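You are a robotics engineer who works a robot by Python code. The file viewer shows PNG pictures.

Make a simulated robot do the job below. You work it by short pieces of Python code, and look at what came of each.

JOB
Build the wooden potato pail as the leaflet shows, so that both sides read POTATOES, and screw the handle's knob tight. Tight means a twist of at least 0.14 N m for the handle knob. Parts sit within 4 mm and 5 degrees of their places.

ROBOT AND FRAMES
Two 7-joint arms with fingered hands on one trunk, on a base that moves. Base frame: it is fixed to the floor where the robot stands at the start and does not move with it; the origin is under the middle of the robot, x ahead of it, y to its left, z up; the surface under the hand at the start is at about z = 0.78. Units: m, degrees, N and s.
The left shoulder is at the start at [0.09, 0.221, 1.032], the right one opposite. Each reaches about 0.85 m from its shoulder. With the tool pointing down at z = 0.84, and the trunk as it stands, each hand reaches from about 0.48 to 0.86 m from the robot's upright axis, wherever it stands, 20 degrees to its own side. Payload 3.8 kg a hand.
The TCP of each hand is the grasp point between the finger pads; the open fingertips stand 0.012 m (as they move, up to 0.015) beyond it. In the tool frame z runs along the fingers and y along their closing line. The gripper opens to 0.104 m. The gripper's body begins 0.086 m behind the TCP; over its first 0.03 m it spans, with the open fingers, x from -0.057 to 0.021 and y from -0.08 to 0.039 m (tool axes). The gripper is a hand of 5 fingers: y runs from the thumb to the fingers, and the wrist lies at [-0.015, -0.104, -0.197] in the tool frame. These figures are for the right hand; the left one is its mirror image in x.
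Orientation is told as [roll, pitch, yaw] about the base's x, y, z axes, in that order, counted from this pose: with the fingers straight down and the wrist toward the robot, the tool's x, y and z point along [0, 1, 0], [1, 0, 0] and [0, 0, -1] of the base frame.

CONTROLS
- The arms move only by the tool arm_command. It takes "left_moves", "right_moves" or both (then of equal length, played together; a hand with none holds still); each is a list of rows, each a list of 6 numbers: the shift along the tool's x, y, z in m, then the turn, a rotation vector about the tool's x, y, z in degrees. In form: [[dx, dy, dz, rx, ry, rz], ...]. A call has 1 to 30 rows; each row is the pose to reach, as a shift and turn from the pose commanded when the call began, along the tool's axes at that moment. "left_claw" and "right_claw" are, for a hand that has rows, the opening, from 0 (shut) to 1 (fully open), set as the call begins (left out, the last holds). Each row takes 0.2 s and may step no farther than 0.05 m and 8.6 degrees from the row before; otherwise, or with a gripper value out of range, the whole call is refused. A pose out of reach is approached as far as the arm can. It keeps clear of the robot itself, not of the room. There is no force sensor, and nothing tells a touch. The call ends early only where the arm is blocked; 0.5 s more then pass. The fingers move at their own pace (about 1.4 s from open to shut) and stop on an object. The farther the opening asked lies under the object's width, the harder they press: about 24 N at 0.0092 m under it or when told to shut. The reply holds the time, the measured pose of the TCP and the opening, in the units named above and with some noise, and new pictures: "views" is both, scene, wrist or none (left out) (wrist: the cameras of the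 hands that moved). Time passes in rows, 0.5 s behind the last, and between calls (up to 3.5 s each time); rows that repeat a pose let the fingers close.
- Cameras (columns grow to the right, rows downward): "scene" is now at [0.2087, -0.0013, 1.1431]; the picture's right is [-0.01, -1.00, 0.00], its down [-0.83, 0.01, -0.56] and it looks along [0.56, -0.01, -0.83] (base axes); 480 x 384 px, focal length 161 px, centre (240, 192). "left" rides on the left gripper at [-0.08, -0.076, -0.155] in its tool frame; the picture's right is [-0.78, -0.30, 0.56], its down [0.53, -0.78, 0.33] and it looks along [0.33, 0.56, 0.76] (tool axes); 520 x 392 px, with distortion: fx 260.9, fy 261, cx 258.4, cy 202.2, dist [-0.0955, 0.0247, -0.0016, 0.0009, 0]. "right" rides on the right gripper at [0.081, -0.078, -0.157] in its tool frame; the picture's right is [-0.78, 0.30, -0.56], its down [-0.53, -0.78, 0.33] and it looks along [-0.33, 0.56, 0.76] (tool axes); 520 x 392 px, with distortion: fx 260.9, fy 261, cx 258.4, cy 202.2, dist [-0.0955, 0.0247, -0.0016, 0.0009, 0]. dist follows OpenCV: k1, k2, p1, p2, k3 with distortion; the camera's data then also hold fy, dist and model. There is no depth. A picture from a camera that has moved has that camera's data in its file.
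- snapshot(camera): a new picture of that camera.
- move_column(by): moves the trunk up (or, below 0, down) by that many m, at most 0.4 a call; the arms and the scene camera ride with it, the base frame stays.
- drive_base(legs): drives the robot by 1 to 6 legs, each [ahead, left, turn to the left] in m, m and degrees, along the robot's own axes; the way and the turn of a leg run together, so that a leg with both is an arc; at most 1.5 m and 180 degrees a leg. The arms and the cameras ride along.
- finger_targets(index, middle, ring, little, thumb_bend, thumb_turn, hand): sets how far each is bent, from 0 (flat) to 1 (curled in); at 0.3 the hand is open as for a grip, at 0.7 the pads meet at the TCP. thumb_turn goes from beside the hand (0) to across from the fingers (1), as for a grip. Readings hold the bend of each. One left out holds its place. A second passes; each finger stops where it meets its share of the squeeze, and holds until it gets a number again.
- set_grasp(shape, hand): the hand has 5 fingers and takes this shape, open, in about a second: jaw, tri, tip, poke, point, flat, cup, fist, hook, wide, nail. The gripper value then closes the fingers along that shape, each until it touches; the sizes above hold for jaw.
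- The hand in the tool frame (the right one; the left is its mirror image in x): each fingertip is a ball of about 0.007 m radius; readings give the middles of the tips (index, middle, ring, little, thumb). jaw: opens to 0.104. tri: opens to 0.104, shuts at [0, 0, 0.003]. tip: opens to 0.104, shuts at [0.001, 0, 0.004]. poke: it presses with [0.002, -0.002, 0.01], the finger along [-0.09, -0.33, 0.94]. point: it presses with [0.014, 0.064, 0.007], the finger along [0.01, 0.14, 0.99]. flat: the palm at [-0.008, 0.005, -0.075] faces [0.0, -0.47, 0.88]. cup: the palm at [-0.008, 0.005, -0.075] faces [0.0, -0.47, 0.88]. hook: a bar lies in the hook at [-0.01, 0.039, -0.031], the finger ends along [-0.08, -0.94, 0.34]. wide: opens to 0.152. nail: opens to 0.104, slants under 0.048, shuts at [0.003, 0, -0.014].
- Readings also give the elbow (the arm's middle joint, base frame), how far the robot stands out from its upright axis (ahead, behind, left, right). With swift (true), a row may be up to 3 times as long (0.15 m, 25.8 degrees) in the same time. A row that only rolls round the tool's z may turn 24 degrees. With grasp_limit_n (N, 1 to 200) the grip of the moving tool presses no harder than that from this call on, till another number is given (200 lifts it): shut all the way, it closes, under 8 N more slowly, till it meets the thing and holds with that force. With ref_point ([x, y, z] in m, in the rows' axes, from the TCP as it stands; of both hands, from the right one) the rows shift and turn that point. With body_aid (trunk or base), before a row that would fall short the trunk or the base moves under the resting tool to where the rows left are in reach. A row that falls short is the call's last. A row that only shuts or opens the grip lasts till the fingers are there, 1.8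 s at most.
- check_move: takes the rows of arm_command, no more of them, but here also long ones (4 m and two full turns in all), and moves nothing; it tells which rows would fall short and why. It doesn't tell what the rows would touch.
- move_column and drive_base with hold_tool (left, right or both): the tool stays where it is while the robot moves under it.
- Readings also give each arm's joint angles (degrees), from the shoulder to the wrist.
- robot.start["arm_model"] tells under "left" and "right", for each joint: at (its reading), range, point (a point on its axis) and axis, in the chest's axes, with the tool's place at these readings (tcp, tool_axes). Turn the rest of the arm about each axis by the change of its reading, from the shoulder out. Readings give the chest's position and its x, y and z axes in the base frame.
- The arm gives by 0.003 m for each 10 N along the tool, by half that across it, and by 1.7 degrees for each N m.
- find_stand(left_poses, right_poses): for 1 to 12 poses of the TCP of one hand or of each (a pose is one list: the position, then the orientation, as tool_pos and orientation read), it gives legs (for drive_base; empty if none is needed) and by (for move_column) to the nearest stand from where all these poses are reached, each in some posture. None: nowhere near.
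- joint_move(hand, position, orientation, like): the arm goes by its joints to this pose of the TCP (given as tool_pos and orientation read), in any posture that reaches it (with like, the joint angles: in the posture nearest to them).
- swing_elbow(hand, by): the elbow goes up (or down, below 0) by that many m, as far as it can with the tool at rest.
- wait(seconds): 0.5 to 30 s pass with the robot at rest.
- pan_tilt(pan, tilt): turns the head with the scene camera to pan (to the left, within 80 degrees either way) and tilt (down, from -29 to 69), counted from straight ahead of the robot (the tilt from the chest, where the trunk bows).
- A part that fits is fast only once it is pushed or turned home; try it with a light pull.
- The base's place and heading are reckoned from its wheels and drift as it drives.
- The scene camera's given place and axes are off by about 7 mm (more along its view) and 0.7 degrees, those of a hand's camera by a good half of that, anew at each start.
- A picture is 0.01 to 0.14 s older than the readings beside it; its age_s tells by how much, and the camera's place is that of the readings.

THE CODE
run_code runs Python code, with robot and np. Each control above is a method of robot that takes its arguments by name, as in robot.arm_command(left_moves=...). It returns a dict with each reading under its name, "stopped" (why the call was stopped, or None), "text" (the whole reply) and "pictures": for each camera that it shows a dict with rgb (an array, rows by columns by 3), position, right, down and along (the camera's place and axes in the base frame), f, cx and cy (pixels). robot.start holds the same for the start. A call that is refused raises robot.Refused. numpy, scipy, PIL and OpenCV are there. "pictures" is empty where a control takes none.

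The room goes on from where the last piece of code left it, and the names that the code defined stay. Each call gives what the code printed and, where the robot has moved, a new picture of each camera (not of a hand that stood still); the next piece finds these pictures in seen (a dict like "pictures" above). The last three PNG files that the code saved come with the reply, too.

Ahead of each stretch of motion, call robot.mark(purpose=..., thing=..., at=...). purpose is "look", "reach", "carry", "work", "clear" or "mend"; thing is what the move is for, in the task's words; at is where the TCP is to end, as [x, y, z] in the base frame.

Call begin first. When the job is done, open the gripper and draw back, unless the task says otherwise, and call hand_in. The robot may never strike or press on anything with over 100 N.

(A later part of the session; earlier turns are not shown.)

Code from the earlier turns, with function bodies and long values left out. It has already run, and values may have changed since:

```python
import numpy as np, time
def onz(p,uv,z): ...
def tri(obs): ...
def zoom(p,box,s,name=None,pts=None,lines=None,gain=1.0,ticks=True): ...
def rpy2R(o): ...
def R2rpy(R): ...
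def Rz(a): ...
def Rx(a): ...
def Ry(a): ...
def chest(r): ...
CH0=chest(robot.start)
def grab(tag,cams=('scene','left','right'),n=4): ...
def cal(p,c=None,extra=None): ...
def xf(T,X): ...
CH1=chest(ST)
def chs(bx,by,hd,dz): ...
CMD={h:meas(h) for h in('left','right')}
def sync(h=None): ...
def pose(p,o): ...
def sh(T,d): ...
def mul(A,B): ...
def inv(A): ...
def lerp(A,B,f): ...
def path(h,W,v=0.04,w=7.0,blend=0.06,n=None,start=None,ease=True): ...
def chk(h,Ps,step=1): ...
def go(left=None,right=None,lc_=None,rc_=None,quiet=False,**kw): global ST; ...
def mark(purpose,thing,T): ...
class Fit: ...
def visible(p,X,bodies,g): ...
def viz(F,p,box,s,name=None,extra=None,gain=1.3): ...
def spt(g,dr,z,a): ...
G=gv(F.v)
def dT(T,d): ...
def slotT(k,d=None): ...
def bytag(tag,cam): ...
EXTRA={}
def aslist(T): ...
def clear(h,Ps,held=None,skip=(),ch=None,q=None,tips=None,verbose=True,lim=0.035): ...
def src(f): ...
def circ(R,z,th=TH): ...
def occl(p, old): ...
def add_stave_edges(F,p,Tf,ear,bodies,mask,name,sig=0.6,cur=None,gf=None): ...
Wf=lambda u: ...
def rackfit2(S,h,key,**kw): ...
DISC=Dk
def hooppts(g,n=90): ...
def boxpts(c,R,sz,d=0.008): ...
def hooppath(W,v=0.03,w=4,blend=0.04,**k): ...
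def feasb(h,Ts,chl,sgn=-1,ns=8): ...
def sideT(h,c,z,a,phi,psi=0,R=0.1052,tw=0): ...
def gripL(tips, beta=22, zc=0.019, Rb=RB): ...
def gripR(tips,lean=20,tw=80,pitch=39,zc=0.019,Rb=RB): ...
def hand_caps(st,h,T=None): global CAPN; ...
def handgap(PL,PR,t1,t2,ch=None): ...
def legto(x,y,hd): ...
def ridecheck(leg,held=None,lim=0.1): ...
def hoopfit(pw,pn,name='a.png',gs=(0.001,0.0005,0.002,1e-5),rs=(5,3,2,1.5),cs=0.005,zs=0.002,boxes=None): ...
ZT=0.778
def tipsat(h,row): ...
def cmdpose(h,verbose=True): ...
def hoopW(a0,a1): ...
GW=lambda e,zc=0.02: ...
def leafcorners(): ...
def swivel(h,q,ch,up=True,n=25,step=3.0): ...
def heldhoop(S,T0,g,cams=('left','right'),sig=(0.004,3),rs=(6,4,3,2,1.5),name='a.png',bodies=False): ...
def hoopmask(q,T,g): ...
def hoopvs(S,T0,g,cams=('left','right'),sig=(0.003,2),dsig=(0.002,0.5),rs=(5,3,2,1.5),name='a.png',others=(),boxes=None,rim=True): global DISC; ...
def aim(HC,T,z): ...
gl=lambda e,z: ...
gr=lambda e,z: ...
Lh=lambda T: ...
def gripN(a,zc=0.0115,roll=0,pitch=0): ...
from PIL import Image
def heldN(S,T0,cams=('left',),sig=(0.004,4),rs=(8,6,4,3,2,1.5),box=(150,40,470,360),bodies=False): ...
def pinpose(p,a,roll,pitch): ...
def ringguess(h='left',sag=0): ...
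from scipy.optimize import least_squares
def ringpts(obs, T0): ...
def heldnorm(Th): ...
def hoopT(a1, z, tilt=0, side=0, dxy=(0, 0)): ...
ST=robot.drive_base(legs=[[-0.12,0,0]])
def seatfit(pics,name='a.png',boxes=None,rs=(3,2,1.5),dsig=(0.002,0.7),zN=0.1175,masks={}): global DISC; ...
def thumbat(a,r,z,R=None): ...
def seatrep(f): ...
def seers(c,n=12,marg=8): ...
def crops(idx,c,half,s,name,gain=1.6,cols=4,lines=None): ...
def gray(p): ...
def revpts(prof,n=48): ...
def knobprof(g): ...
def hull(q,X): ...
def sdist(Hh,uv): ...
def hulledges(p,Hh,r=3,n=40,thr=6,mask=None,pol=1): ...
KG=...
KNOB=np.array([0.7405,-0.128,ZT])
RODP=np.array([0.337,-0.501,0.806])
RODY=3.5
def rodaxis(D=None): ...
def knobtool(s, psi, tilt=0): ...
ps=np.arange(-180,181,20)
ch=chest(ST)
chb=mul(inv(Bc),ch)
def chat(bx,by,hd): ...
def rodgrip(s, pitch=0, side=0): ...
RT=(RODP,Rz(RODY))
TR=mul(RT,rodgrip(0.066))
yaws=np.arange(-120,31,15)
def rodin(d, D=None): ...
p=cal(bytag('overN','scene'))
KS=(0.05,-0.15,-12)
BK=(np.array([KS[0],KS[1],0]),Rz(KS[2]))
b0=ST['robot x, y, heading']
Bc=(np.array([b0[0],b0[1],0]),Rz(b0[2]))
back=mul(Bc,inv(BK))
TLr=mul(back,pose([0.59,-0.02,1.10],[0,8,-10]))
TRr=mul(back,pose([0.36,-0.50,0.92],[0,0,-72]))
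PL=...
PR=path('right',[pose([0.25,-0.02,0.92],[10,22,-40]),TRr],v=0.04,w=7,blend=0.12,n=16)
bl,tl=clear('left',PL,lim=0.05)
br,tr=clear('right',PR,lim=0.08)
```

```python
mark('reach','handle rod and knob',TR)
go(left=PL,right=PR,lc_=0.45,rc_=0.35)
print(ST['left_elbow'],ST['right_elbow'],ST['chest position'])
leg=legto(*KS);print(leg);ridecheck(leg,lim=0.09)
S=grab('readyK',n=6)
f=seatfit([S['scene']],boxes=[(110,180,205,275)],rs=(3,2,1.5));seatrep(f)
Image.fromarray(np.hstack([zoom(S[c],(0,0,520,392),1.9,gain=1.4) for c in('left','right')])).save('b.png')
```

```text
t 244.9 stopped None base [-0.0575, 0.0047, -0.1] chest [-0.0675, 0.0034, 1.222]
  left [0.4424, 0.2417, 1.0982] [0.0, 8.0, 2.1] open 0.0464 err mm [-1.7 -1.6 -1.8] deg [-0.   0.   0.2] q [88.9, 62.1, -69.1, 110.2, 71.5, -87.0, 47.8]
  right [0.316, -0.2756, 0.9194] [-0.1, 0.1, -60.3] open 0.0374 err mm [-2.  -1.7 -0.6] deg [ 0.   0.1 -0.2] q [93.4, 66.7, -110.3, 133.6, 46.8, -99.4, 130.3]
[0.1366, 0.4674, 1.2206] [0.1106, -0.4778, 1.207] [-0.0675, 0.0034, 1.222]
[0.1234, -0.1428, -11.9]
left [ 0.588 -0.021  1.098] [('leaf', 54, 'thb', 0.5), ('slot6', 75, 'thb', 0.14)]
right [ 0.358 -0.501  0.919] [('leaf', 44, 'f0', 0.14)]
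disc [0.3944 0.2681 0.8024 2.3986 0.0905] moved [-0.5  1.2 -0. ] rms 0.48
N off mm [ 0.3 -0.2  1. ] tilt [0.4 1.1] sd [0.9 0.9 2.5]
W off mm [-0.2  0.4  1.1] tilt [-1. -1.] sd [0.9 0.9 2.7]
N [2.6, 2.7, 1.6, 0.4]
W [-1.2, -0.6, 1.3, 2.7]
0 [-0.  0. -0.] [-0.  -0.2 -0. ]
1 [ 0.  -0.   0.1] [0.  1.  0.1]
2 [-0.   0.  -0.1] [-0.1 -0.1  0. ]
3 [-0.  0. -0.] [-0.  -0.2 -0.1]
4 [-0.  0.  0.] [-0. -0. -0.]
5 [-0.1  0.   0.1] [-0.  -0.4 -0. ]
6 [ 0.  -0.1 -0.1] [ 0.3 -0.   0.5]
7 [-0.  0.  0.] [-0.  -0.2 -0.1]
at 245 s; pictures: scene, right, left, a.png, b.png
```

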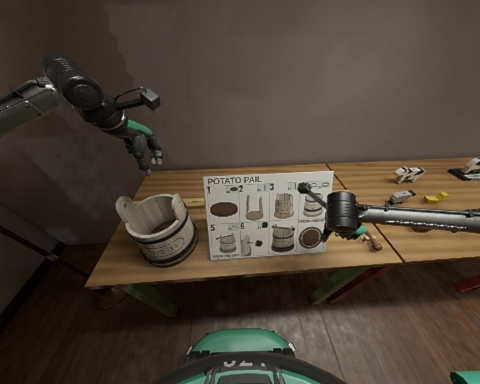

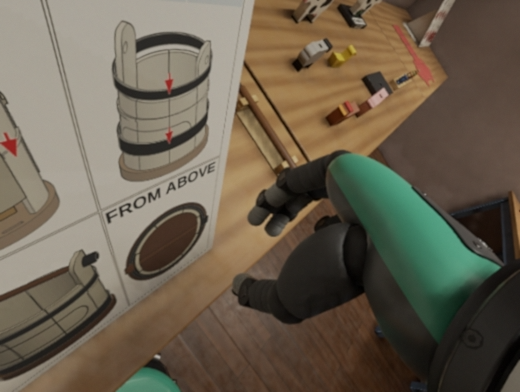

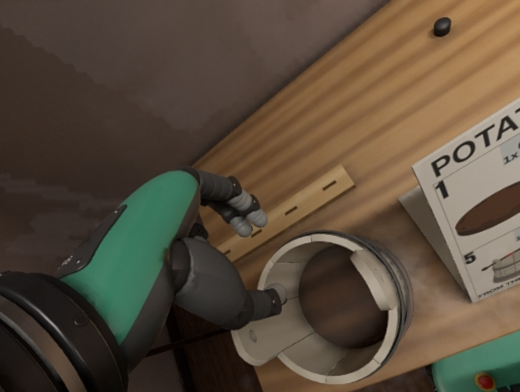

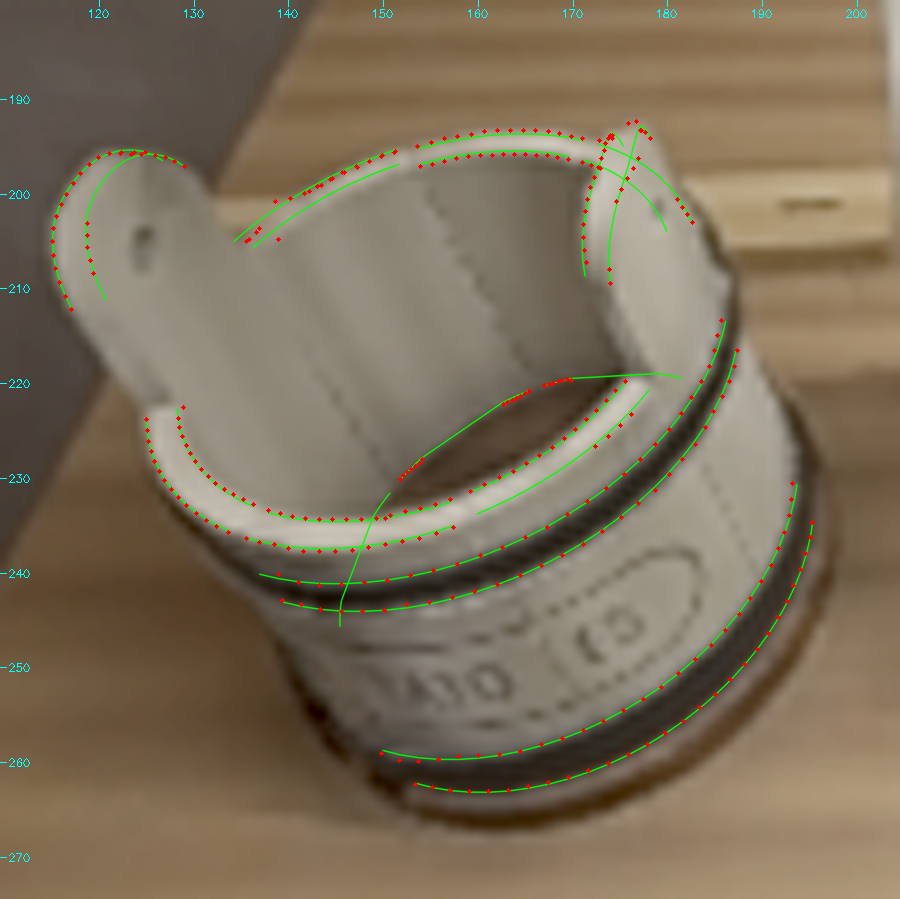

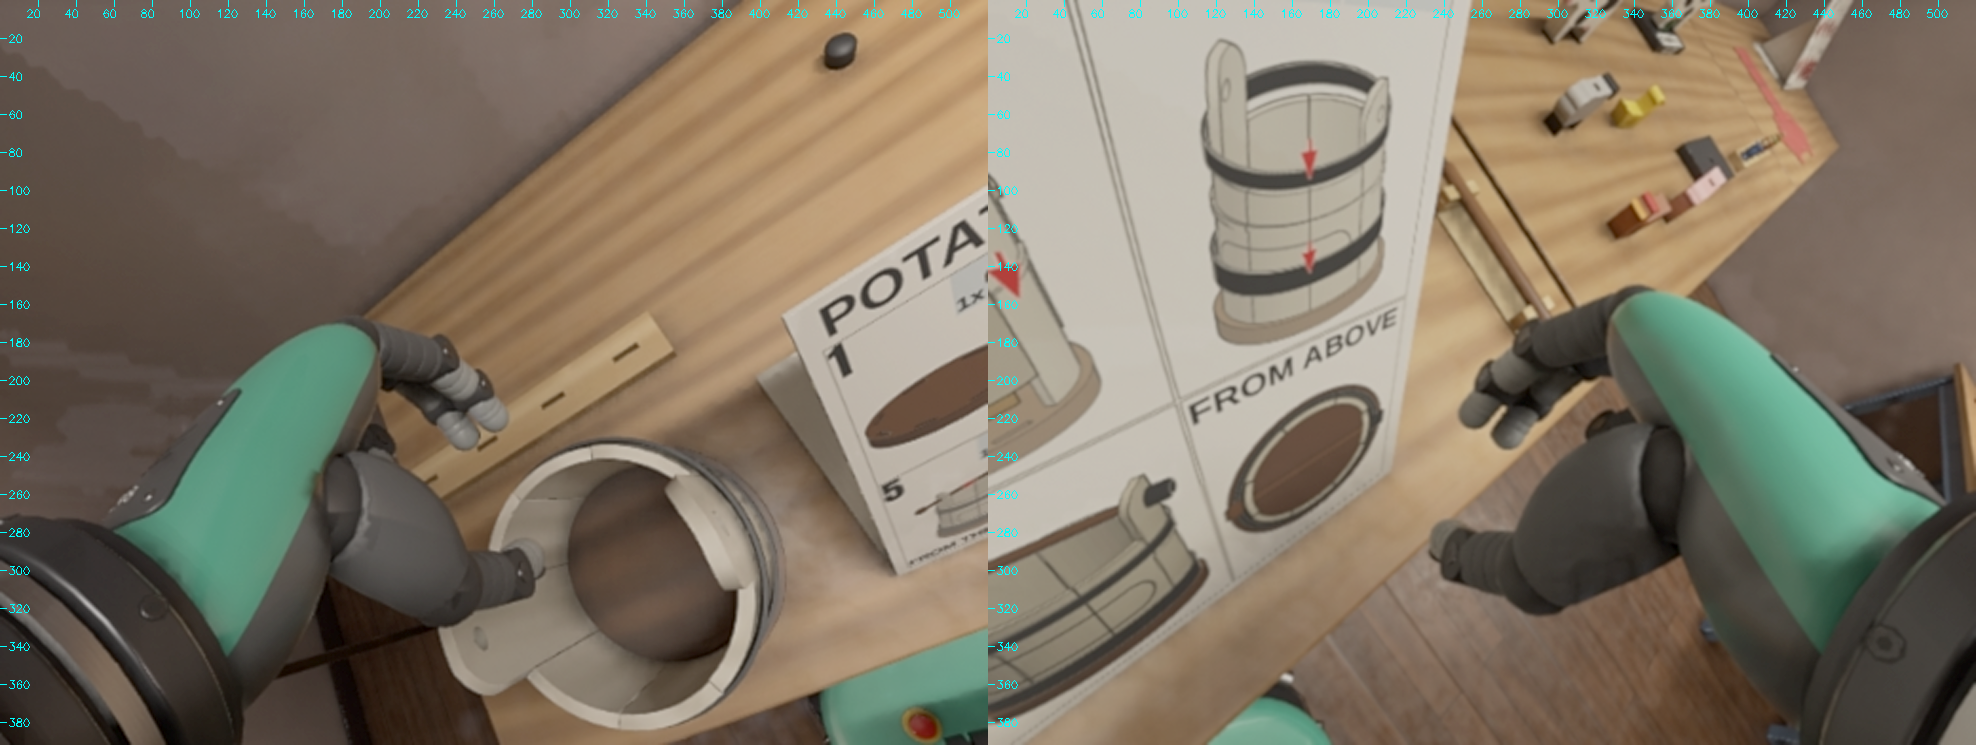

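```python
p=cal(S['right']);print('casters',np.round(onz(p,np.array([[379,333],[418,388]]),0.0),2))
for z in(0.5,0.7,0.9):print(z,np.round(onz(p,np.array([[450,212],[510,196]]),z),2))
print('knob',onz(cal(S['left']),np.array([442.3,26.7]),ZT+0.0105))
zoom(S['right'],(330,150,520,392),4,'a.png',gain=2);zoom(S['right'],(225,70,315,185),8,'b.png',gain=1.4);
```

```text
casters [[-0.81 -1.39  0.  ]
 [-1.35 -1.45  0.  ]]
0.5 [[-0.41 -2.07  0.5 ]
 [-1.49 -4.7   0.5 ]]
0.7 [[-0.15 -1.4   0.7 ]
 [-0.84 -3.11  0.7 ]]
0.9 [[ 0.12 -0.74  0.9 ]
 [-0.2  -1.53  0.9 ]]
knob [ 0.7365 -0.1239  0.7885]
at 245 s; pictures: a.png, b.png
```

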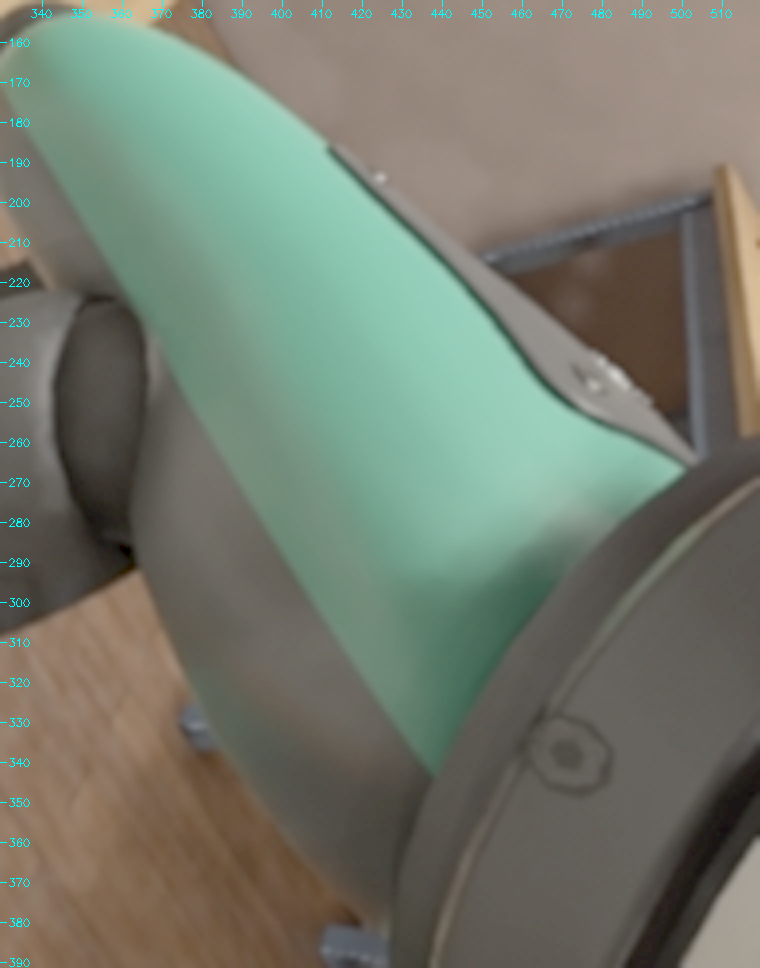

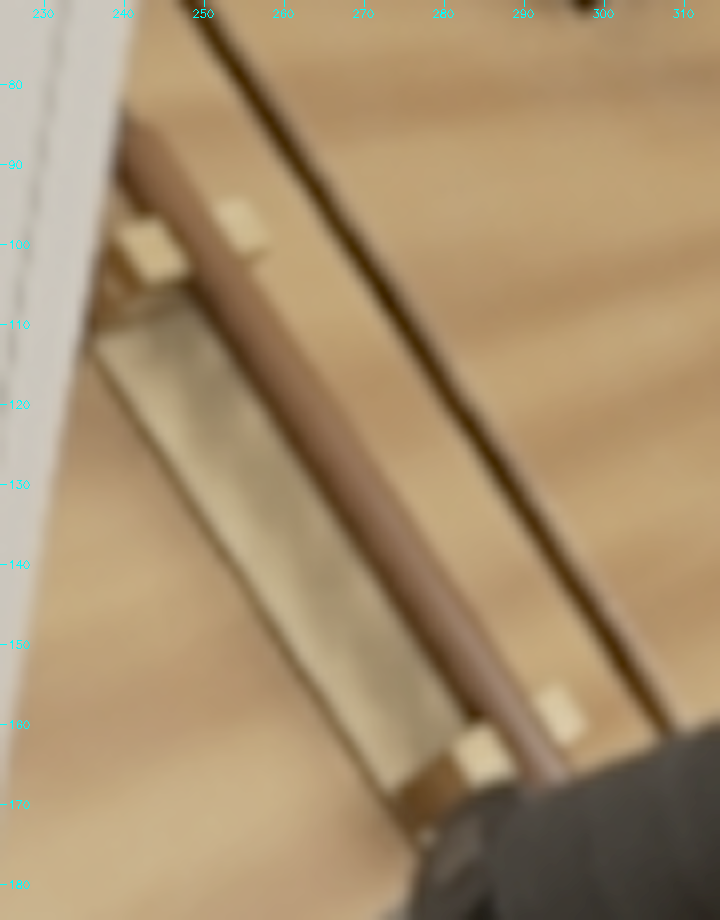

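```python
ST=robot.drive_base(legs=[leg]);print(ST['stopped'],ST['t'],ST['robot x, y, heading'],ST['left_tool_pos'],ST['right_tool_pos'],ST['right_orientation'])
sync();S=grab('atK',n=6)
Image.fromarray(np.hstack([zoom(S[c],(0,0,520,392),1.9,gain=1.4) for c in('left','right')])).save('b.png')
crops([S['left'],S['scene']],KNOB+[0,0,0.01],25,14,'a.png',cols=2,lines=[circ(r,z)+KNOB for r,z in knobprof(KG)[:2]])
crops([S['right'],S['scene']],[0.42,-0.497,0.806],110,4.4,'c.png',cols=2,gain=1.3)
```

```text
None 246.6 [0.0479, -0.1498, -12.2] [0.5846, -0.0152, 1.0997] [0.356, -0.4971, 0.92] [-0.2, -0.2, -71.9]
at 247 s; pictures: scene, right, left, b.png, a.png, c.png
```

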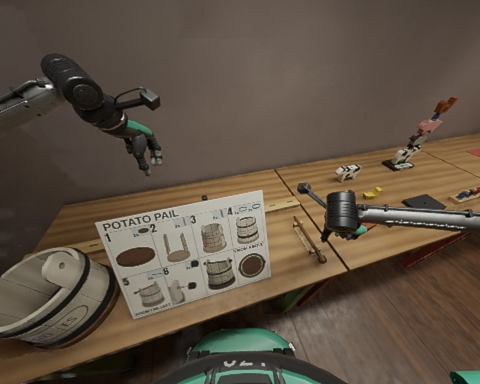

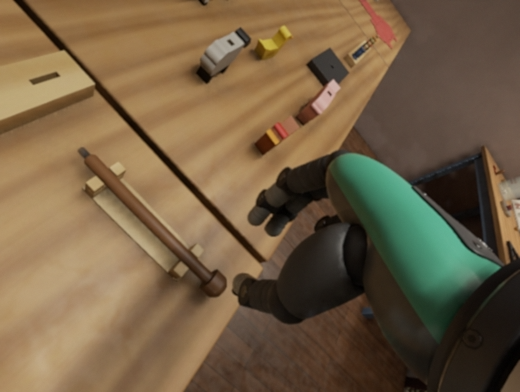

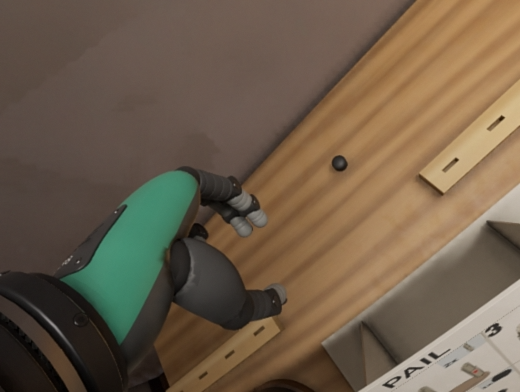

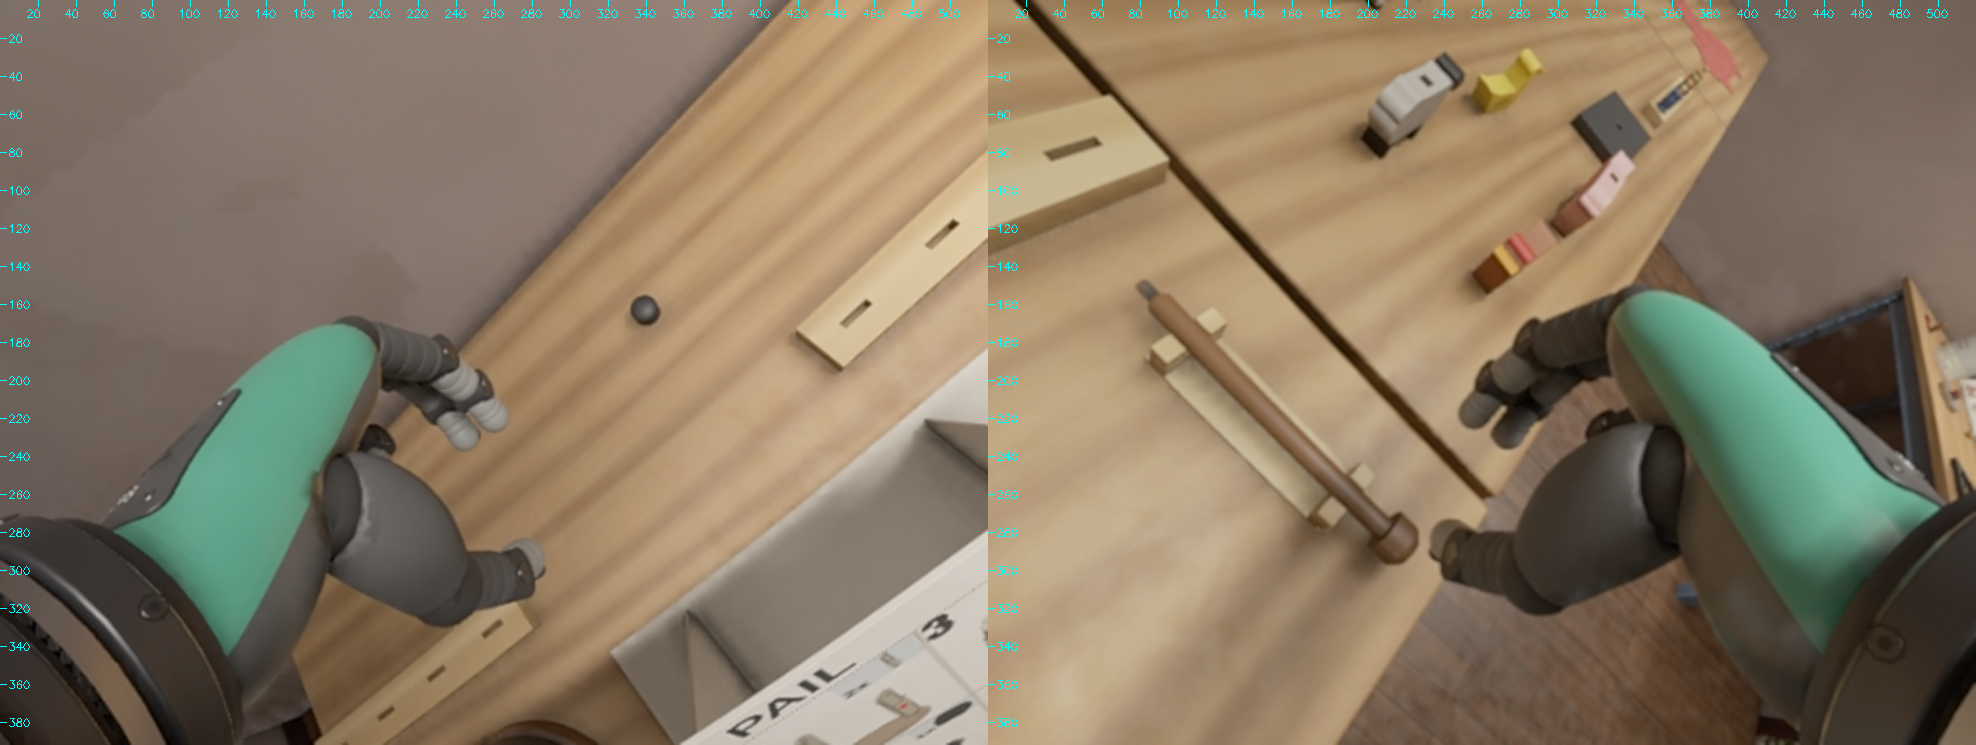

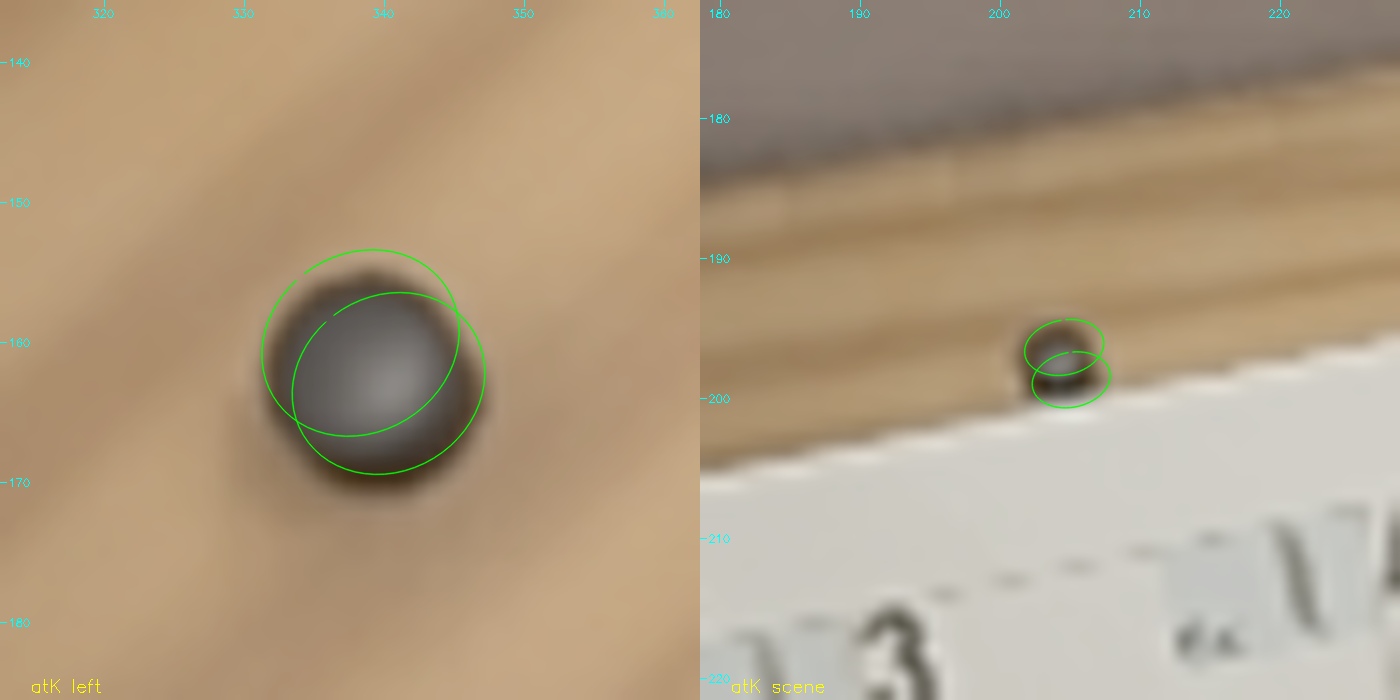

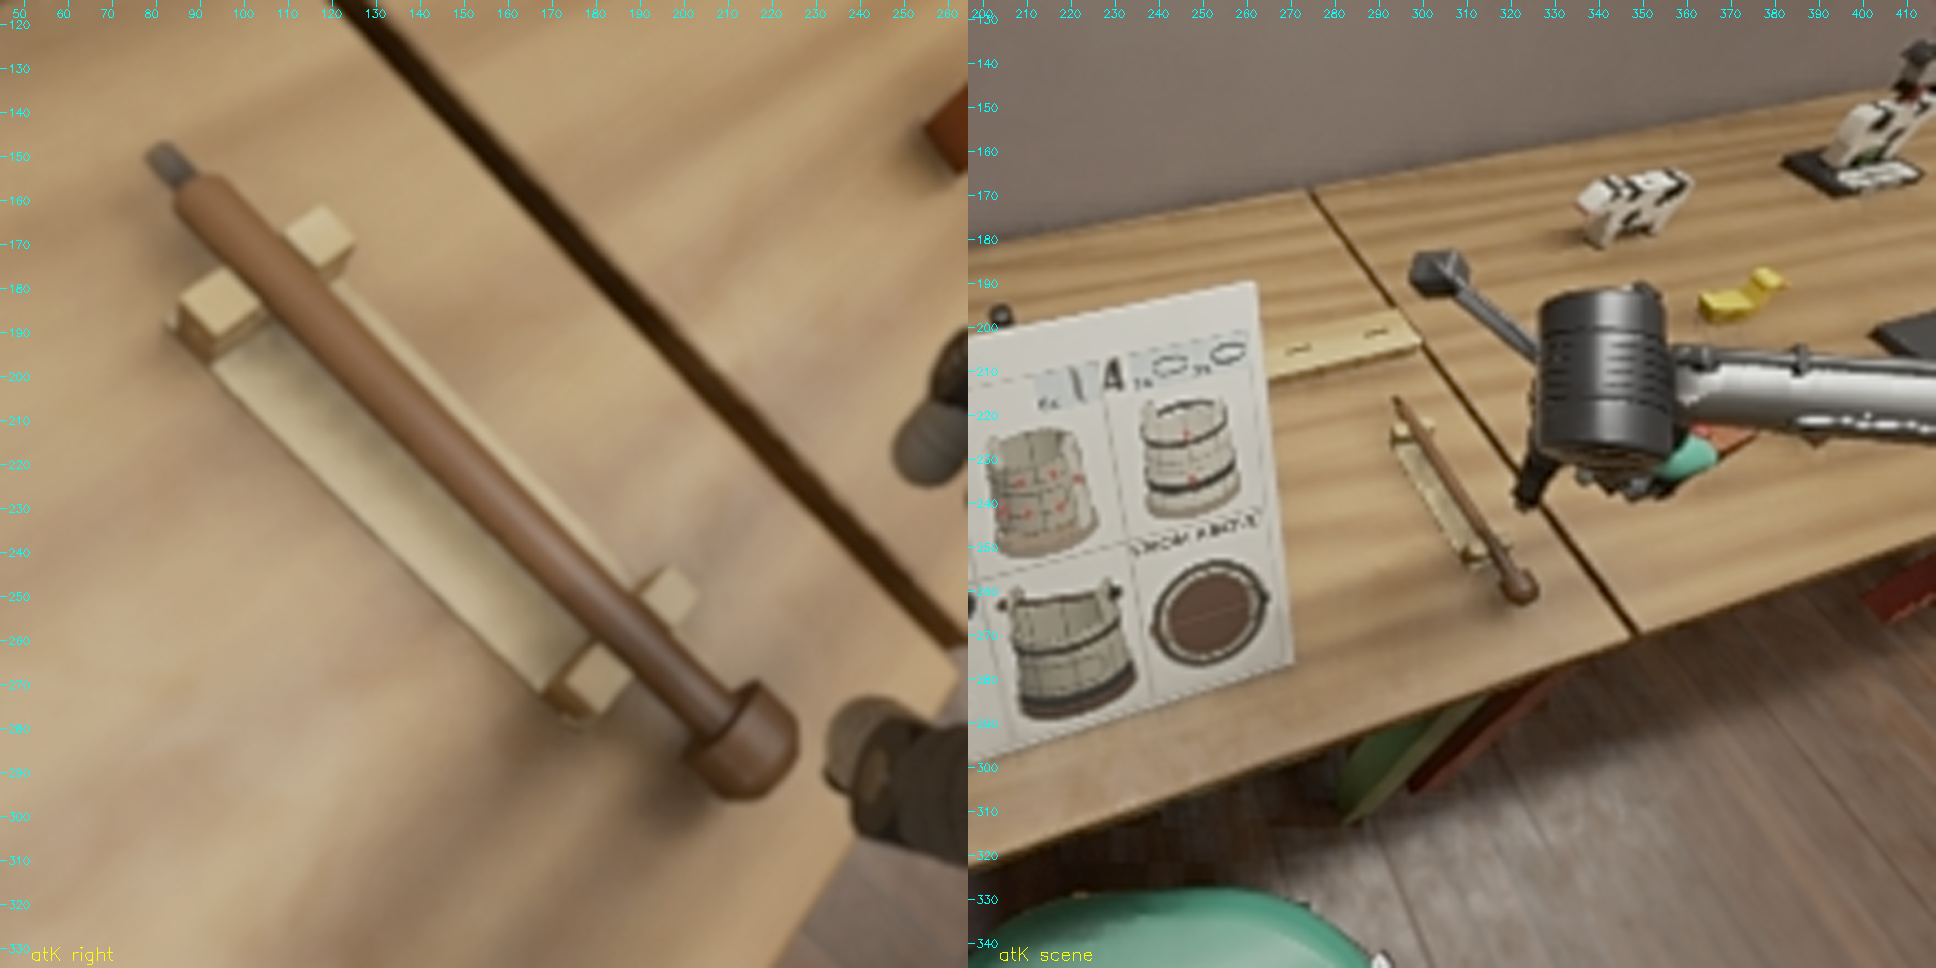

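```python
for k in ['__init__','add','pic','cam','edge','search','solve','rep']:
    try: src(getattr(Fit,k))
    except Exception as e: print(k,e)
print([m for m in dir(Fit) if not m.startswith('__')])
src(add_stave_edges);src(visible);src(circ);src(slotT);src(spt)
zoom(S['right'],(70,140,120,190),16,'a.png',gain=1.4);zoom(S['right'],(180,250,240,305),16,'b.png',gain=1.4);
```

```text
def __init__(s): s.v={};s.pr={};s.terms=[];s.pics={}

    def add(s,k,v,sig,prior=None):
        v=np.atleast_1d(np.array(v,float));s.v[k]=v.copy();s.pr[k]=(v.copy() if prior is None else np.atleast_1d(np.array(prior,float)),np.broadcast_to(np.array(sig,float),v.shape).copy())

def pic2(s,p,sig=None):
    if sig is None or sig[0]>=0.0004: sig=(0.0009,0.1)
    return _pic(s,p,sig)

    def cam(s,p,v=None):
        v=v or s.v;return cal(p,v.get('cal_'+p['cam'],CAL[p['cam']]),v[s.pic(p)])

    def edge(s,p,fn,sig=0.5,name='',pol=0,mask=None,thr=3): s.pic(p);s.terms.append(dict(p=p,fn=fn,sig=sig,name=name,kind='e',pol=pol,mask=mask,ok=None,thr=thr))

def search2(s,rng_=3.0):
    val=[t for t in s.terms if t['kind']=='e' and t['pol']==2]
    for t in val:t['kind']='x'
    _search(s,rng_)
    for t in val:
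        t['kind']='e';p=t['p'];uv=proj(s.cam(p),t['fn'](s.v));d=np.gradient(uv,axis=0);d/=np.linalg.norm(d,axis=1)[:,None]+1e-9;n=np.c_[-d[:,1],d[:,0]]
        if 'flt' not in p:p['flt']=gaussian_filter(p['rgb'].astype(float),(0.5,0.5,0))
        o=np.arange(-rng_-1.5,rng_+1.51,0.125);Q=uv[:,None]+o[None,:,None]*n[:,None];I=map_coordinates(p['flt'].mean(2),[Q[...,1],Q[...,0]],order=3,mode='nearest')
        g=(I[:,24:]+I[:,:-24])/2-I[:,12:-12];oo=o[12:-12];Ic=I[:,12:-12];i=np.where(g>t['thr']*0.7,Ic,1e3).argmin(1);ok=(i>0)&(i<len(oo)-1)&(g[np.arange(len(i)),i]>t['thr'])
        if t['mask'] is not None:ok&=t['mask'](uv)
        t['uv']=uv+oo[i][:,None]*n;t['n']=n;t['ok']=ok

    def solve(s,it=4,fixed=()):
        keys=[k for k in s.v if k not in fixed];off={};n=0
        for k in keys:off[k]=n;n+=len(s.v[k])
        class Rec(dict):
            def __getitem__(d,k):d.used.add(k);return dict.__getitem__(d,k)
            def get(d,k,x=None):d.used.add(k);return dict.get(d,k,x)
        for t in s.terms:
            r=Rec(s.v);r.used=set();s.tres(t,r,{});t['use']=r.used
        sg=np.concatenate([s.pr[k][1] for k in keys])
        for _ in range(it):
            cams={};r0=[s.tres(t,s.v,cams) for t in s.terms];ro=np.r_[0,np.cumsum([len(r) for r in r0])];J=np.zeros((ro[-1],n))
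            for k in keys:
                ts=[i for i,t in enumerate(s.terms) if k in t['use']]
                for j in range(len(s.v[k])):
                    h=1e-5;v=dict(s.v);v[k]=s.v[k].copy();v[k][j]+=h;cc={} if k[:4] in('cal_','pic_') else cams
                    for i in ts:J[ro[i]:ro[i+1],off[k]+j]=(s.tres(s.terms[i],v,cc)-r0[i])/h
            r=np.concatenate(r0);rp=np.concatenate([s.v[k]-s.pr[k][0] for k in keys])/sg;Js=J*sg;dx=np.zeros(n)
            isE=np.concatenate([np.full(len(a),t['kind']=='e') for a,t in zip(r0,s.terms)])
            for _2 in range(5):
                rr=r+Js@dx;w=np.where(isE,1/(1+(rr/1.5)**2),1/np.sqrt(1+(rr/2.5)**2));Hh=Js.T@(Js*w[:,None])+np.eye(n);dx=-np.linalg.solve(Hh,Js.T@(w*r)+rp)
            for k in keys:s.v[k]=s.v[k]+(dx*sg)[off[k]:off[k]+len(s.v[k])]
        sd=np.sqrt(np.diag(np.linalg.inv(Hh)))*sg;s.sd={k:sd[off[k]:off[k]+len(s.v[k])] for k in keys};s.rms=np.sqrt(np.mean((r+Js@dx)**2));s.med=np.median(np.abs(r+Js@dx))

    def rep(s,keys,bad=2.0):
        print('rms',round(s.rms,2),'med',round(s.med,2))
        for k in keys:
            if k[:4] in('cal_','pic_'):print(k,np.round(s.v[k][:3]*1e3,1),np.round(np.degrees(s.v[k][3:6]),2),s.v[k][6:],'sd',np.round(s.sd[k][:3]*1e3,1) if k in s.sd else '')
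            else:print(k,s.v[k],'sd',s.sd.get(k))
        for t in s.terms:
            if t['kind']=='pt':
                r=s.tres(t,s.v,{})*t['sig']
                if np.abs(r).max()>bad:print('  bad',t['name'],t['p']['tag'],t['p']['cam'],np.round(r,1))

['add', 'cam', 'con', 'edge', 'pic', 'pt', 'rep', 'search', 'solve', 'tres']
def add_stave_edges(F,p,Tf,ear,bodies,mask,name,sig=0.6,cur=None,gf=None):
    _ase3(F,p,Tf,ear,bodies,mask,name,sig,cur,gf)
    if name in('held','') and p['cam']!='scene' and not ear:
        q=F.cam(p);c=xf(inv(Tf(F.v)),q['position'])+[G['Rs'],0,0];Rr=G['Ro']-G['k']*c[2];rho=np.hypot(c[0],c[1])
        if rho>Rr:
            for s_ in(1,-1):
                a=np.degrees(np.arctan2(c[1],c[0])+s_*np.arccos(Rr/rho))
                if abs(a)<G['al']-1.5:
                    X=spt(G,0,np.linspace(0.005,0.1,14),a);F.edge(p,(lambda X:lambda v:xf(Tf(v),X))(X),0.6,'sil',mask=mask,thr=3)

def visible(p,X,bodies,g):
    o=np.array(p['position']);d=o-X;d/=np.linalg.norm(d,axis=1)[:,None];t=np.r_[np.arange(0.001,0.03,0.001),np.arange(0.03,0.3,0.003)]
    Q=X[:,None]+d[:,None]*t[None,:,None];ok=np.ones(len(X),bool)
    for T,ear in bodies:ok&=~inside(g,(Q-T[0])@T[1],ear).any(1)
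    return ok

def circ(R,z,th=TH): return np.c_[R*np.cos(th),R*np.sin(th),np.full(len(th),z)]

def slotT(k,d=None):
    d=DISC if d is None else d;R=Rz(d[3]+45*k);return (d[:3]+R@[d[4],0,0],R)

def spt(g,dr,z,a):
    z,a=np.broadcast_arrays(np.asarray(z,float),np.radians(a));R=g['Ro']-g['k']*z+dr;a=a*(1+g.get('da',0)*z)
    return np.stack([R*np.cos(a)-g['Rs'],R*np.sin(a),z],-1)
at 247 s; pictures: a.png, b.png
```

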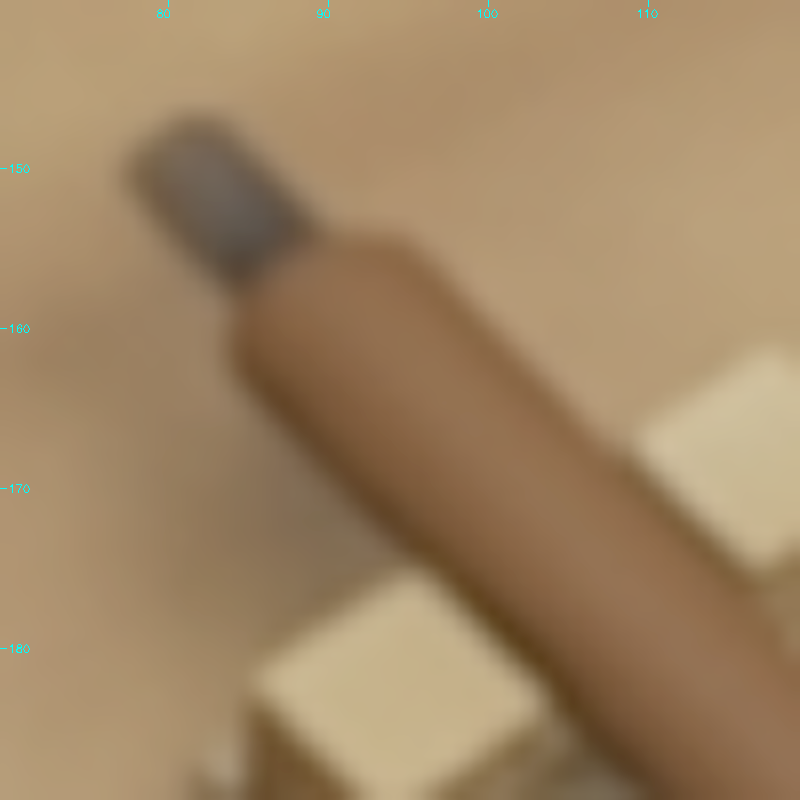

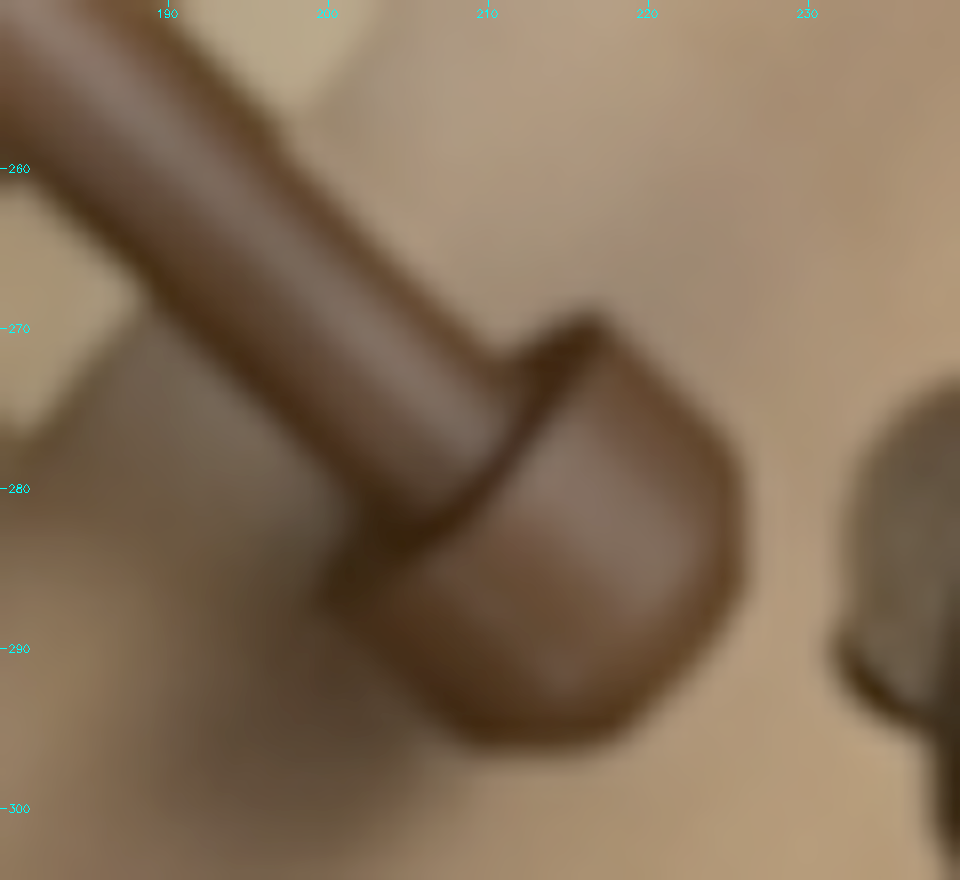

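```python
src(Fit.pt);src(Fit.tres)
def cylsil(T,r,xs,o,side):
    c=xf(inv(T),o);rho=np.hypot(c[1],c[2]);a=np.arctan2(c[2],c[1])+side*np.arccos(min(r/rho,1));return xf(T,np.c_[xs,np.full(len(xs),r*np.cos(a)),np.full(len(xs),r*np.sin(a))])
def ringx(r,x,n=40,a0=0,a1=2*np.pi):
    t=np.linspace(a0,a1,n);return np.c_[np.full(n,x),r*np.cos(t),r*np.sin(t)]
RG=np.array([0.0062,0.168,0.172,0.0035,0.182,0.012,0.012]) # r, chamfer start, shoulder, stud r, tip, head R, head cyl length
def rodlines(T,g,o):
    L=[cylsil(T,g[0],np.linspace(0,g[1],12),o,s) for s in(1,-1)]+[cylsil(T,g[3],np.linspace(g[2],g[4],3),o,s) for s in(1,-1)]+[cylsil(T,g[5],np.linspace(-g[6],0,3),o,s) for s in(1,-1)]
    return L+[xf(T,ringx(g[3],g[4])),xf(T,ringx(g[0],g[1])),xf(T,ringx(g[5],0)),xf(T,ringx(g[5],-g[6]))]
def add_rod(F,p,Tf,gf,mask=None,span=(0.008,0.162),stud=True,head=True,sig=0.5,thr=4,tipend=True):
    o=np.array(F.cam(p)['position']);n=max(int((span[1]-span[0])/0.006),3)
    for s in(1,-1):
        F.edge(p,(lambda s:lambda v:cylsil(Tf(v),gf(v)[0],np.linspace(span[0],span[1],n),o,s))(s),sig,'shaft',mask=mask,thr=thr)
        if stud and p['cam']!='scene':F.edge(p,(lambda s:lambda v:cylsil(Tf(v),gf(v)[3],np.linspace(gf(v)[2]+0.0025,gf(v)[4]-0.002,4),o,s))(s),sig,'stud',mask=mask,thr=thr)
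        if head and p['cam']!='scene':F.edge(p,(lambda s:lambda v:cylsil(Tf(v),gf(v)[5],np.linspace(-gf(v)[6]+0.002,-0.002,4),o,s))(s),sig,'head',mask=mask,thr=thr)
    if p['cam']!='scene':
        c=xf(inv(Tf(F.v)),o);a=np.arctan2(c[2],c[1])
        if stud and tipend:
            a_=a if c[0]<gf(F.v)[4] else a+np.pi
            F.edge(p,lambda v:xf(Tf(v),ringx(gf(v)[3],gf(v)[4],4,a_-0.6,a_+0.6)),sig,'tip',mask=mask,thr=thr)
        if head:F.edge(p,lambda v:xf(Tf(v),ringx(gf(v)[5],0,7,a-0.9,a+0.9)),sig*1.5,'hrim',mask=mask,thr=thr)
A=tri([(cal(S['right']),np.array([79.8,148.2])),(cal(S['scene']),np.array([293.7,215.8]))]);B=tri([(cal(S['right']),np.array([207.5,277.8])),(cal(S['scene']),np.array([320.4,255.2]))]);print(A,B,np.linalg.norm(A[0]-B[0]))
d=A[0]-B[0];T0=(np.r_[B[0][:2],(A[0][2]+B[0][2])/2],Rz(np.degrees(np.arctan2(d[1],d[0]))))
f=Fit();f.add('d',np.zeros(6),[.005,.005,.005,1e-6,np.radians(.3),np.radians(3)]);f.add('g',RG,[.001,.003,.003,.001,.006,.002,.002])
for r_ in(4,3,2,1.5):
    f.terms=[];Tf=lambda v:dT(T0,v['d'])
    add_rod(f,S['right'],Tf,lambda v:v['g']);add_rod(f,S['scene'],Tf,lambda v:v['g'],sig=0.7)
    f.search(r_);f.solve(2)
RT=Tf(f.v);f.rep(['d','g']);print(RT[0],np.degrees(np.arctan2(RT[1][1,0],RT[1][0,0])))
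q=f.cam(S['right']);Image.fromarray(np.hstack([viz(f,S['right'],(65,135,240,310),5.5,extra=rodlines(RT,f.v['g'],q['position'])),viz(f,S['scene'],(275,205,340,270),14.8)[:962]])).save('a.png')
def knobpos(p,c,rs=(4,2,1.5)):
    c=np.array(c,float);q=cal(p)
    for r_ in rs:
        E=hulledges(p,hull(q,revpts(knobprof(KG))+c),r_,thr=10,mask=occl(p,0))
        s=least_squares(lambda x:sdist(hull(q,revpts(knobprof(KG))+np.r_[x[:2],c[2]]),E)-x[2]*100,np.r_[c[:2],0],x_scale=0.001,loss='soft_l1',f_scale=0.4);c[:2]=s.x[:2]
    print('knob',np.round(c,4),'edge bias px',round(s.x[2]*100,2),len(E),'rms',round(np.sqrt(np.mean(s.fun**2)),2));return c
KNOB=knobpos(S['left'],KNOB)
```

```text
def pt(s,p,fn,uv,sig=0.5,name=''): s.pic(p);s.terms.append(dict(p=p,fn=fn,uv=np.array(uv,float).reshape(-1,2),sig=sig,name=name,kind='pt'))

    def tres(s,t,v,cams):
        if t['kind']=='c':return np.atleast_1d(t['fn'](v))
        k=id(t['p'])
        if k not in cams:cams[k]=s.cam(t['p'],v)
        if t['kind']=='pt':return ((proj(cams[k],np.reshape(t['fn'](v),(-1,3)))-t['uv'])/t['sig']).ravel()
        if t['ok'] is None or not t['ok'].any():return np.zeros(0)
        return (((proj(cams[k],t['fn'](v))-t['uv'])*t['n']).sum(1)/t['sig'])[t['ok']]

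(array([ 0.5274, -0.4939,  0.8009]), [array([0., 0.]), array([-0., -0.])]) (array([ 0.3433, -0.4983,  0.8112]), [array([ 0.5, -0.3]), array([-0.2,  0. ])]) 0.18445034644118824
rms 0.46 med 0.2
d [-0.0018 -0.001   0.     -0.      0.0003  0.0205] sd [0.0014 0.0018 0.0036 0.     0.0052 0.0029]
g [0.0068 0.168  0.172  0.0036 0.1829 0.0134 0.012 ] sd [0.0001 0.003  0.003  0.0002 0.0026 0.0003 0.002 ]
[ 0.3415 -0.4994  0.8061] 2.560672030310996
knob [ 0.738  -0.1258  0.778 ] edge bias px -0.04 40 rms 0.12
at 247 s; pictures: a.png
```

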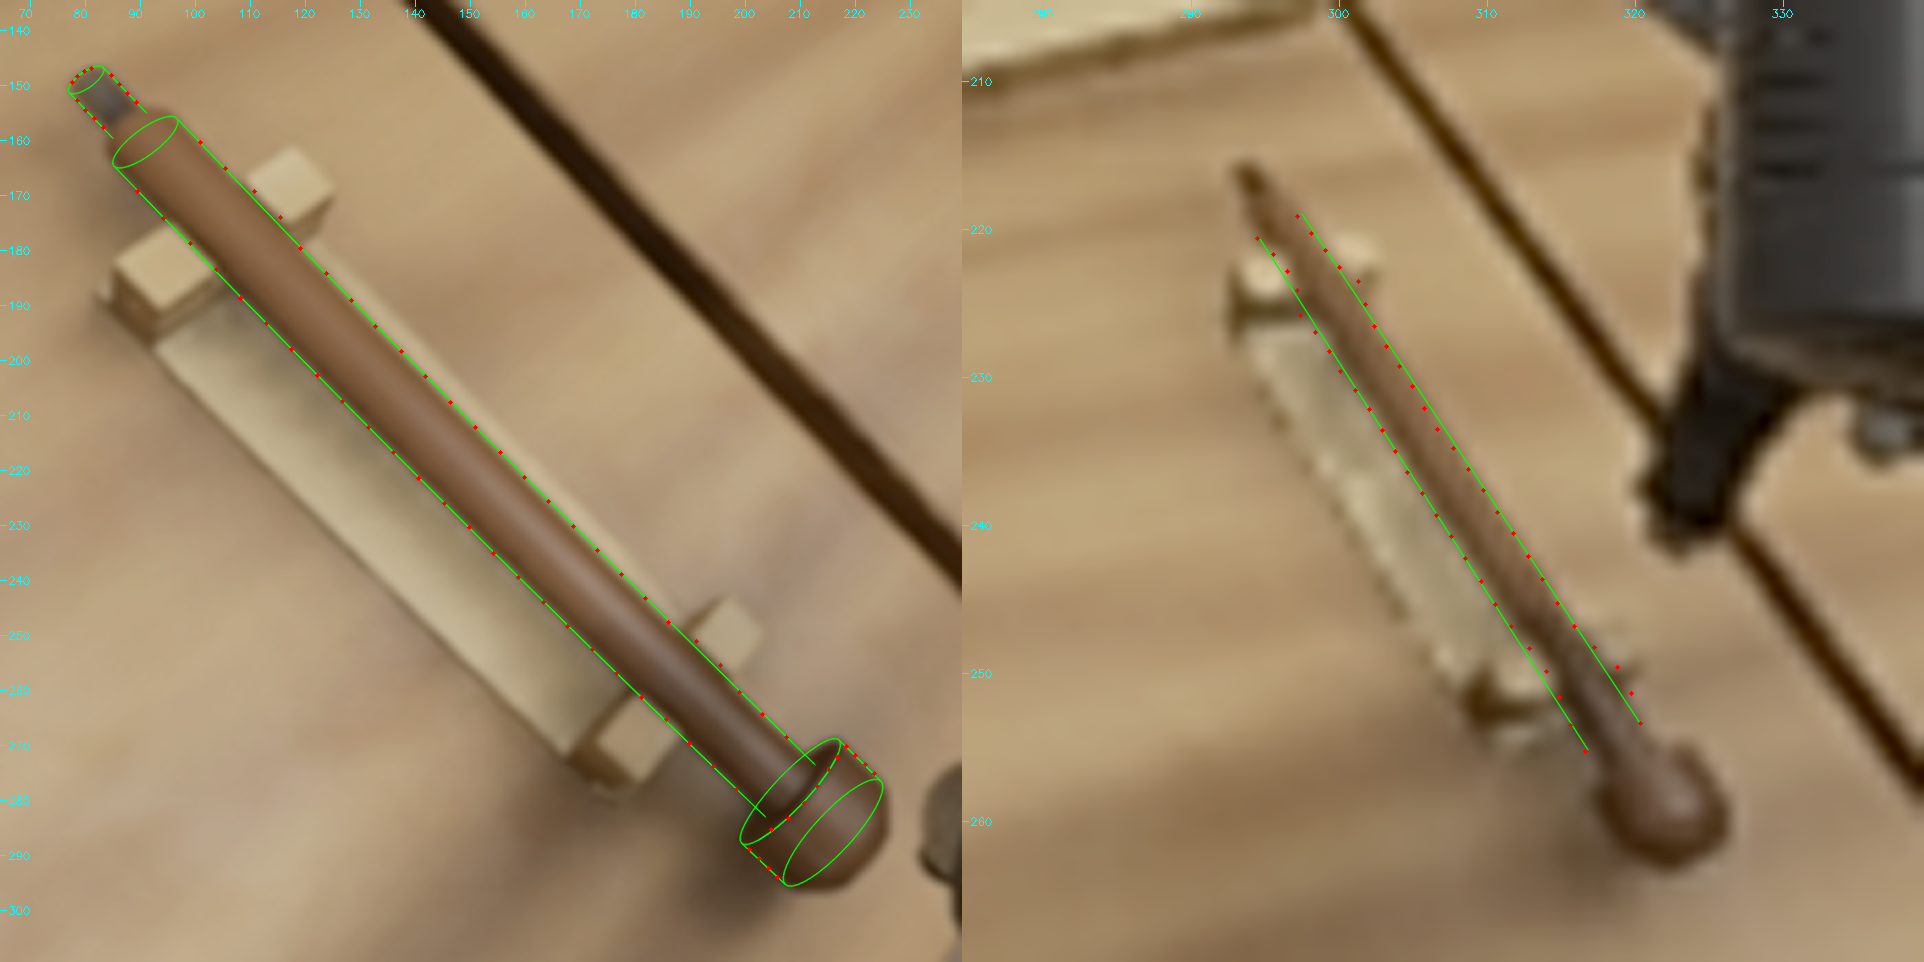

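```python
RG=np.array([0.0067,0.1695,0.173,0.0035,0.1829,0.0133,0.012])
q=f.cam(S['right']);V=np.array([onz(q,np.array(u),0.806) for u in[(176.5,270),(181.5,276),(195.5,243),(202,249),(86,182),(93,189),(118,161),(125,169)]]);print(np.round(xf(inv(RT),V),4))
vb=[boxpts(np.array([s,0,-0.011]),np.array([0.006,0.021,0.014])) if False else None for s in(0,)]
def bx(lo,hi,st=0.004):
    g=np.meshgrid(*[np.linspace(a,b,max(int((b-a)/st)+1,2)) for a,b in zip(lo,hi)]);return np.c_[g[0].ravel(),g[1].ravel(),g[2].ravel()]
EXTRA['vblock']=xf(RT,np.vstack([bx([0.024,-0.022,-0.026],[0.037,0.022,0.002]),bx([0.138,-0.022,-0.026],[0.15,0.022,0.002]),bx([0.02,-0.022,-0.026],[0.152,0.022,-0.022])]))
EXTRA['knob']=revpts(knobprof(KG),16)+KNOB
CMD['left']=cmdpose('left');CMD['right']=cmdpose('right')
TK=pose(KNOB+[0,0,0.0155],[0,0,-12]);TR=mul(RT,rodgrip(0.066))
PL=path('left',[pose([0.70,-0.10,1.0],[0,3,-12]),sh(TK,[0,0,0.04])],v=0.035,w=7,blend=0.1,n=12)
PR=path('right',[lerp(CMD['right'],sh(TR,[0,0,0.07]),0.7),sh(TR,[0,0,0.035])],v=0.035,w=7,blend=0.05,n=12)
clear('left',PL+[TK],lim=0.06);clear('right',PR+[TR],lim=0.06)
print(chk('left',PL+[TK])[:60]);print(chk('right',PR+[TR])[:60])
```

```text
[[ 0.0314  0.017  -0.0001]
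 [ 0.0235  0.0179 -0.0001]
 [ 0.0357 -0.0184 -0.0001]
 [ 0.026  -0.0189 -0.0001]
 [ 0.1529  0.0183 -0.    ]
 [ 0.1437  0.0182 -0.    ]
 [ 0.1533 -0.0203 -0.    ]
 [ 0.1426 -0.0198 -0.    ]]
left commanded - believed (array([ 1.1, -3.3, -1. ]), array([0.13, 0.04, 0.15])) measured - commanded (array([-1.1,  3.3,  1. ]), array([-0.13, -0.04, -0.15]))
right commanded - believed (array([ 1. , -2.7,  0.1]), array([ 0.16, -0.07, -0.02])) measured - commanded (array([-1. ,  2.7, -0.1]), array([-0.16,  0.07,  0.02]))
left 13 rows; ik err 0.0 q end [ 67.  22. -81.  49.  47. -42.  42.] | leaf-fore1 -14@12, table-thb 2@12, knob-thb 7@12, slot6-elbow 41@10
right 13 rows; ik err 0.0 q end [  73.   49. -101.  106.   44.  -97.  142.] | vblock-f1 11@12, table-thb 17@12, leaf-wrist 55@12
every row is in reach
left fingertips at the last pose, as n
every row is in reach
right fingertips at the last pose, as
at 247 s; pictures: scene
```

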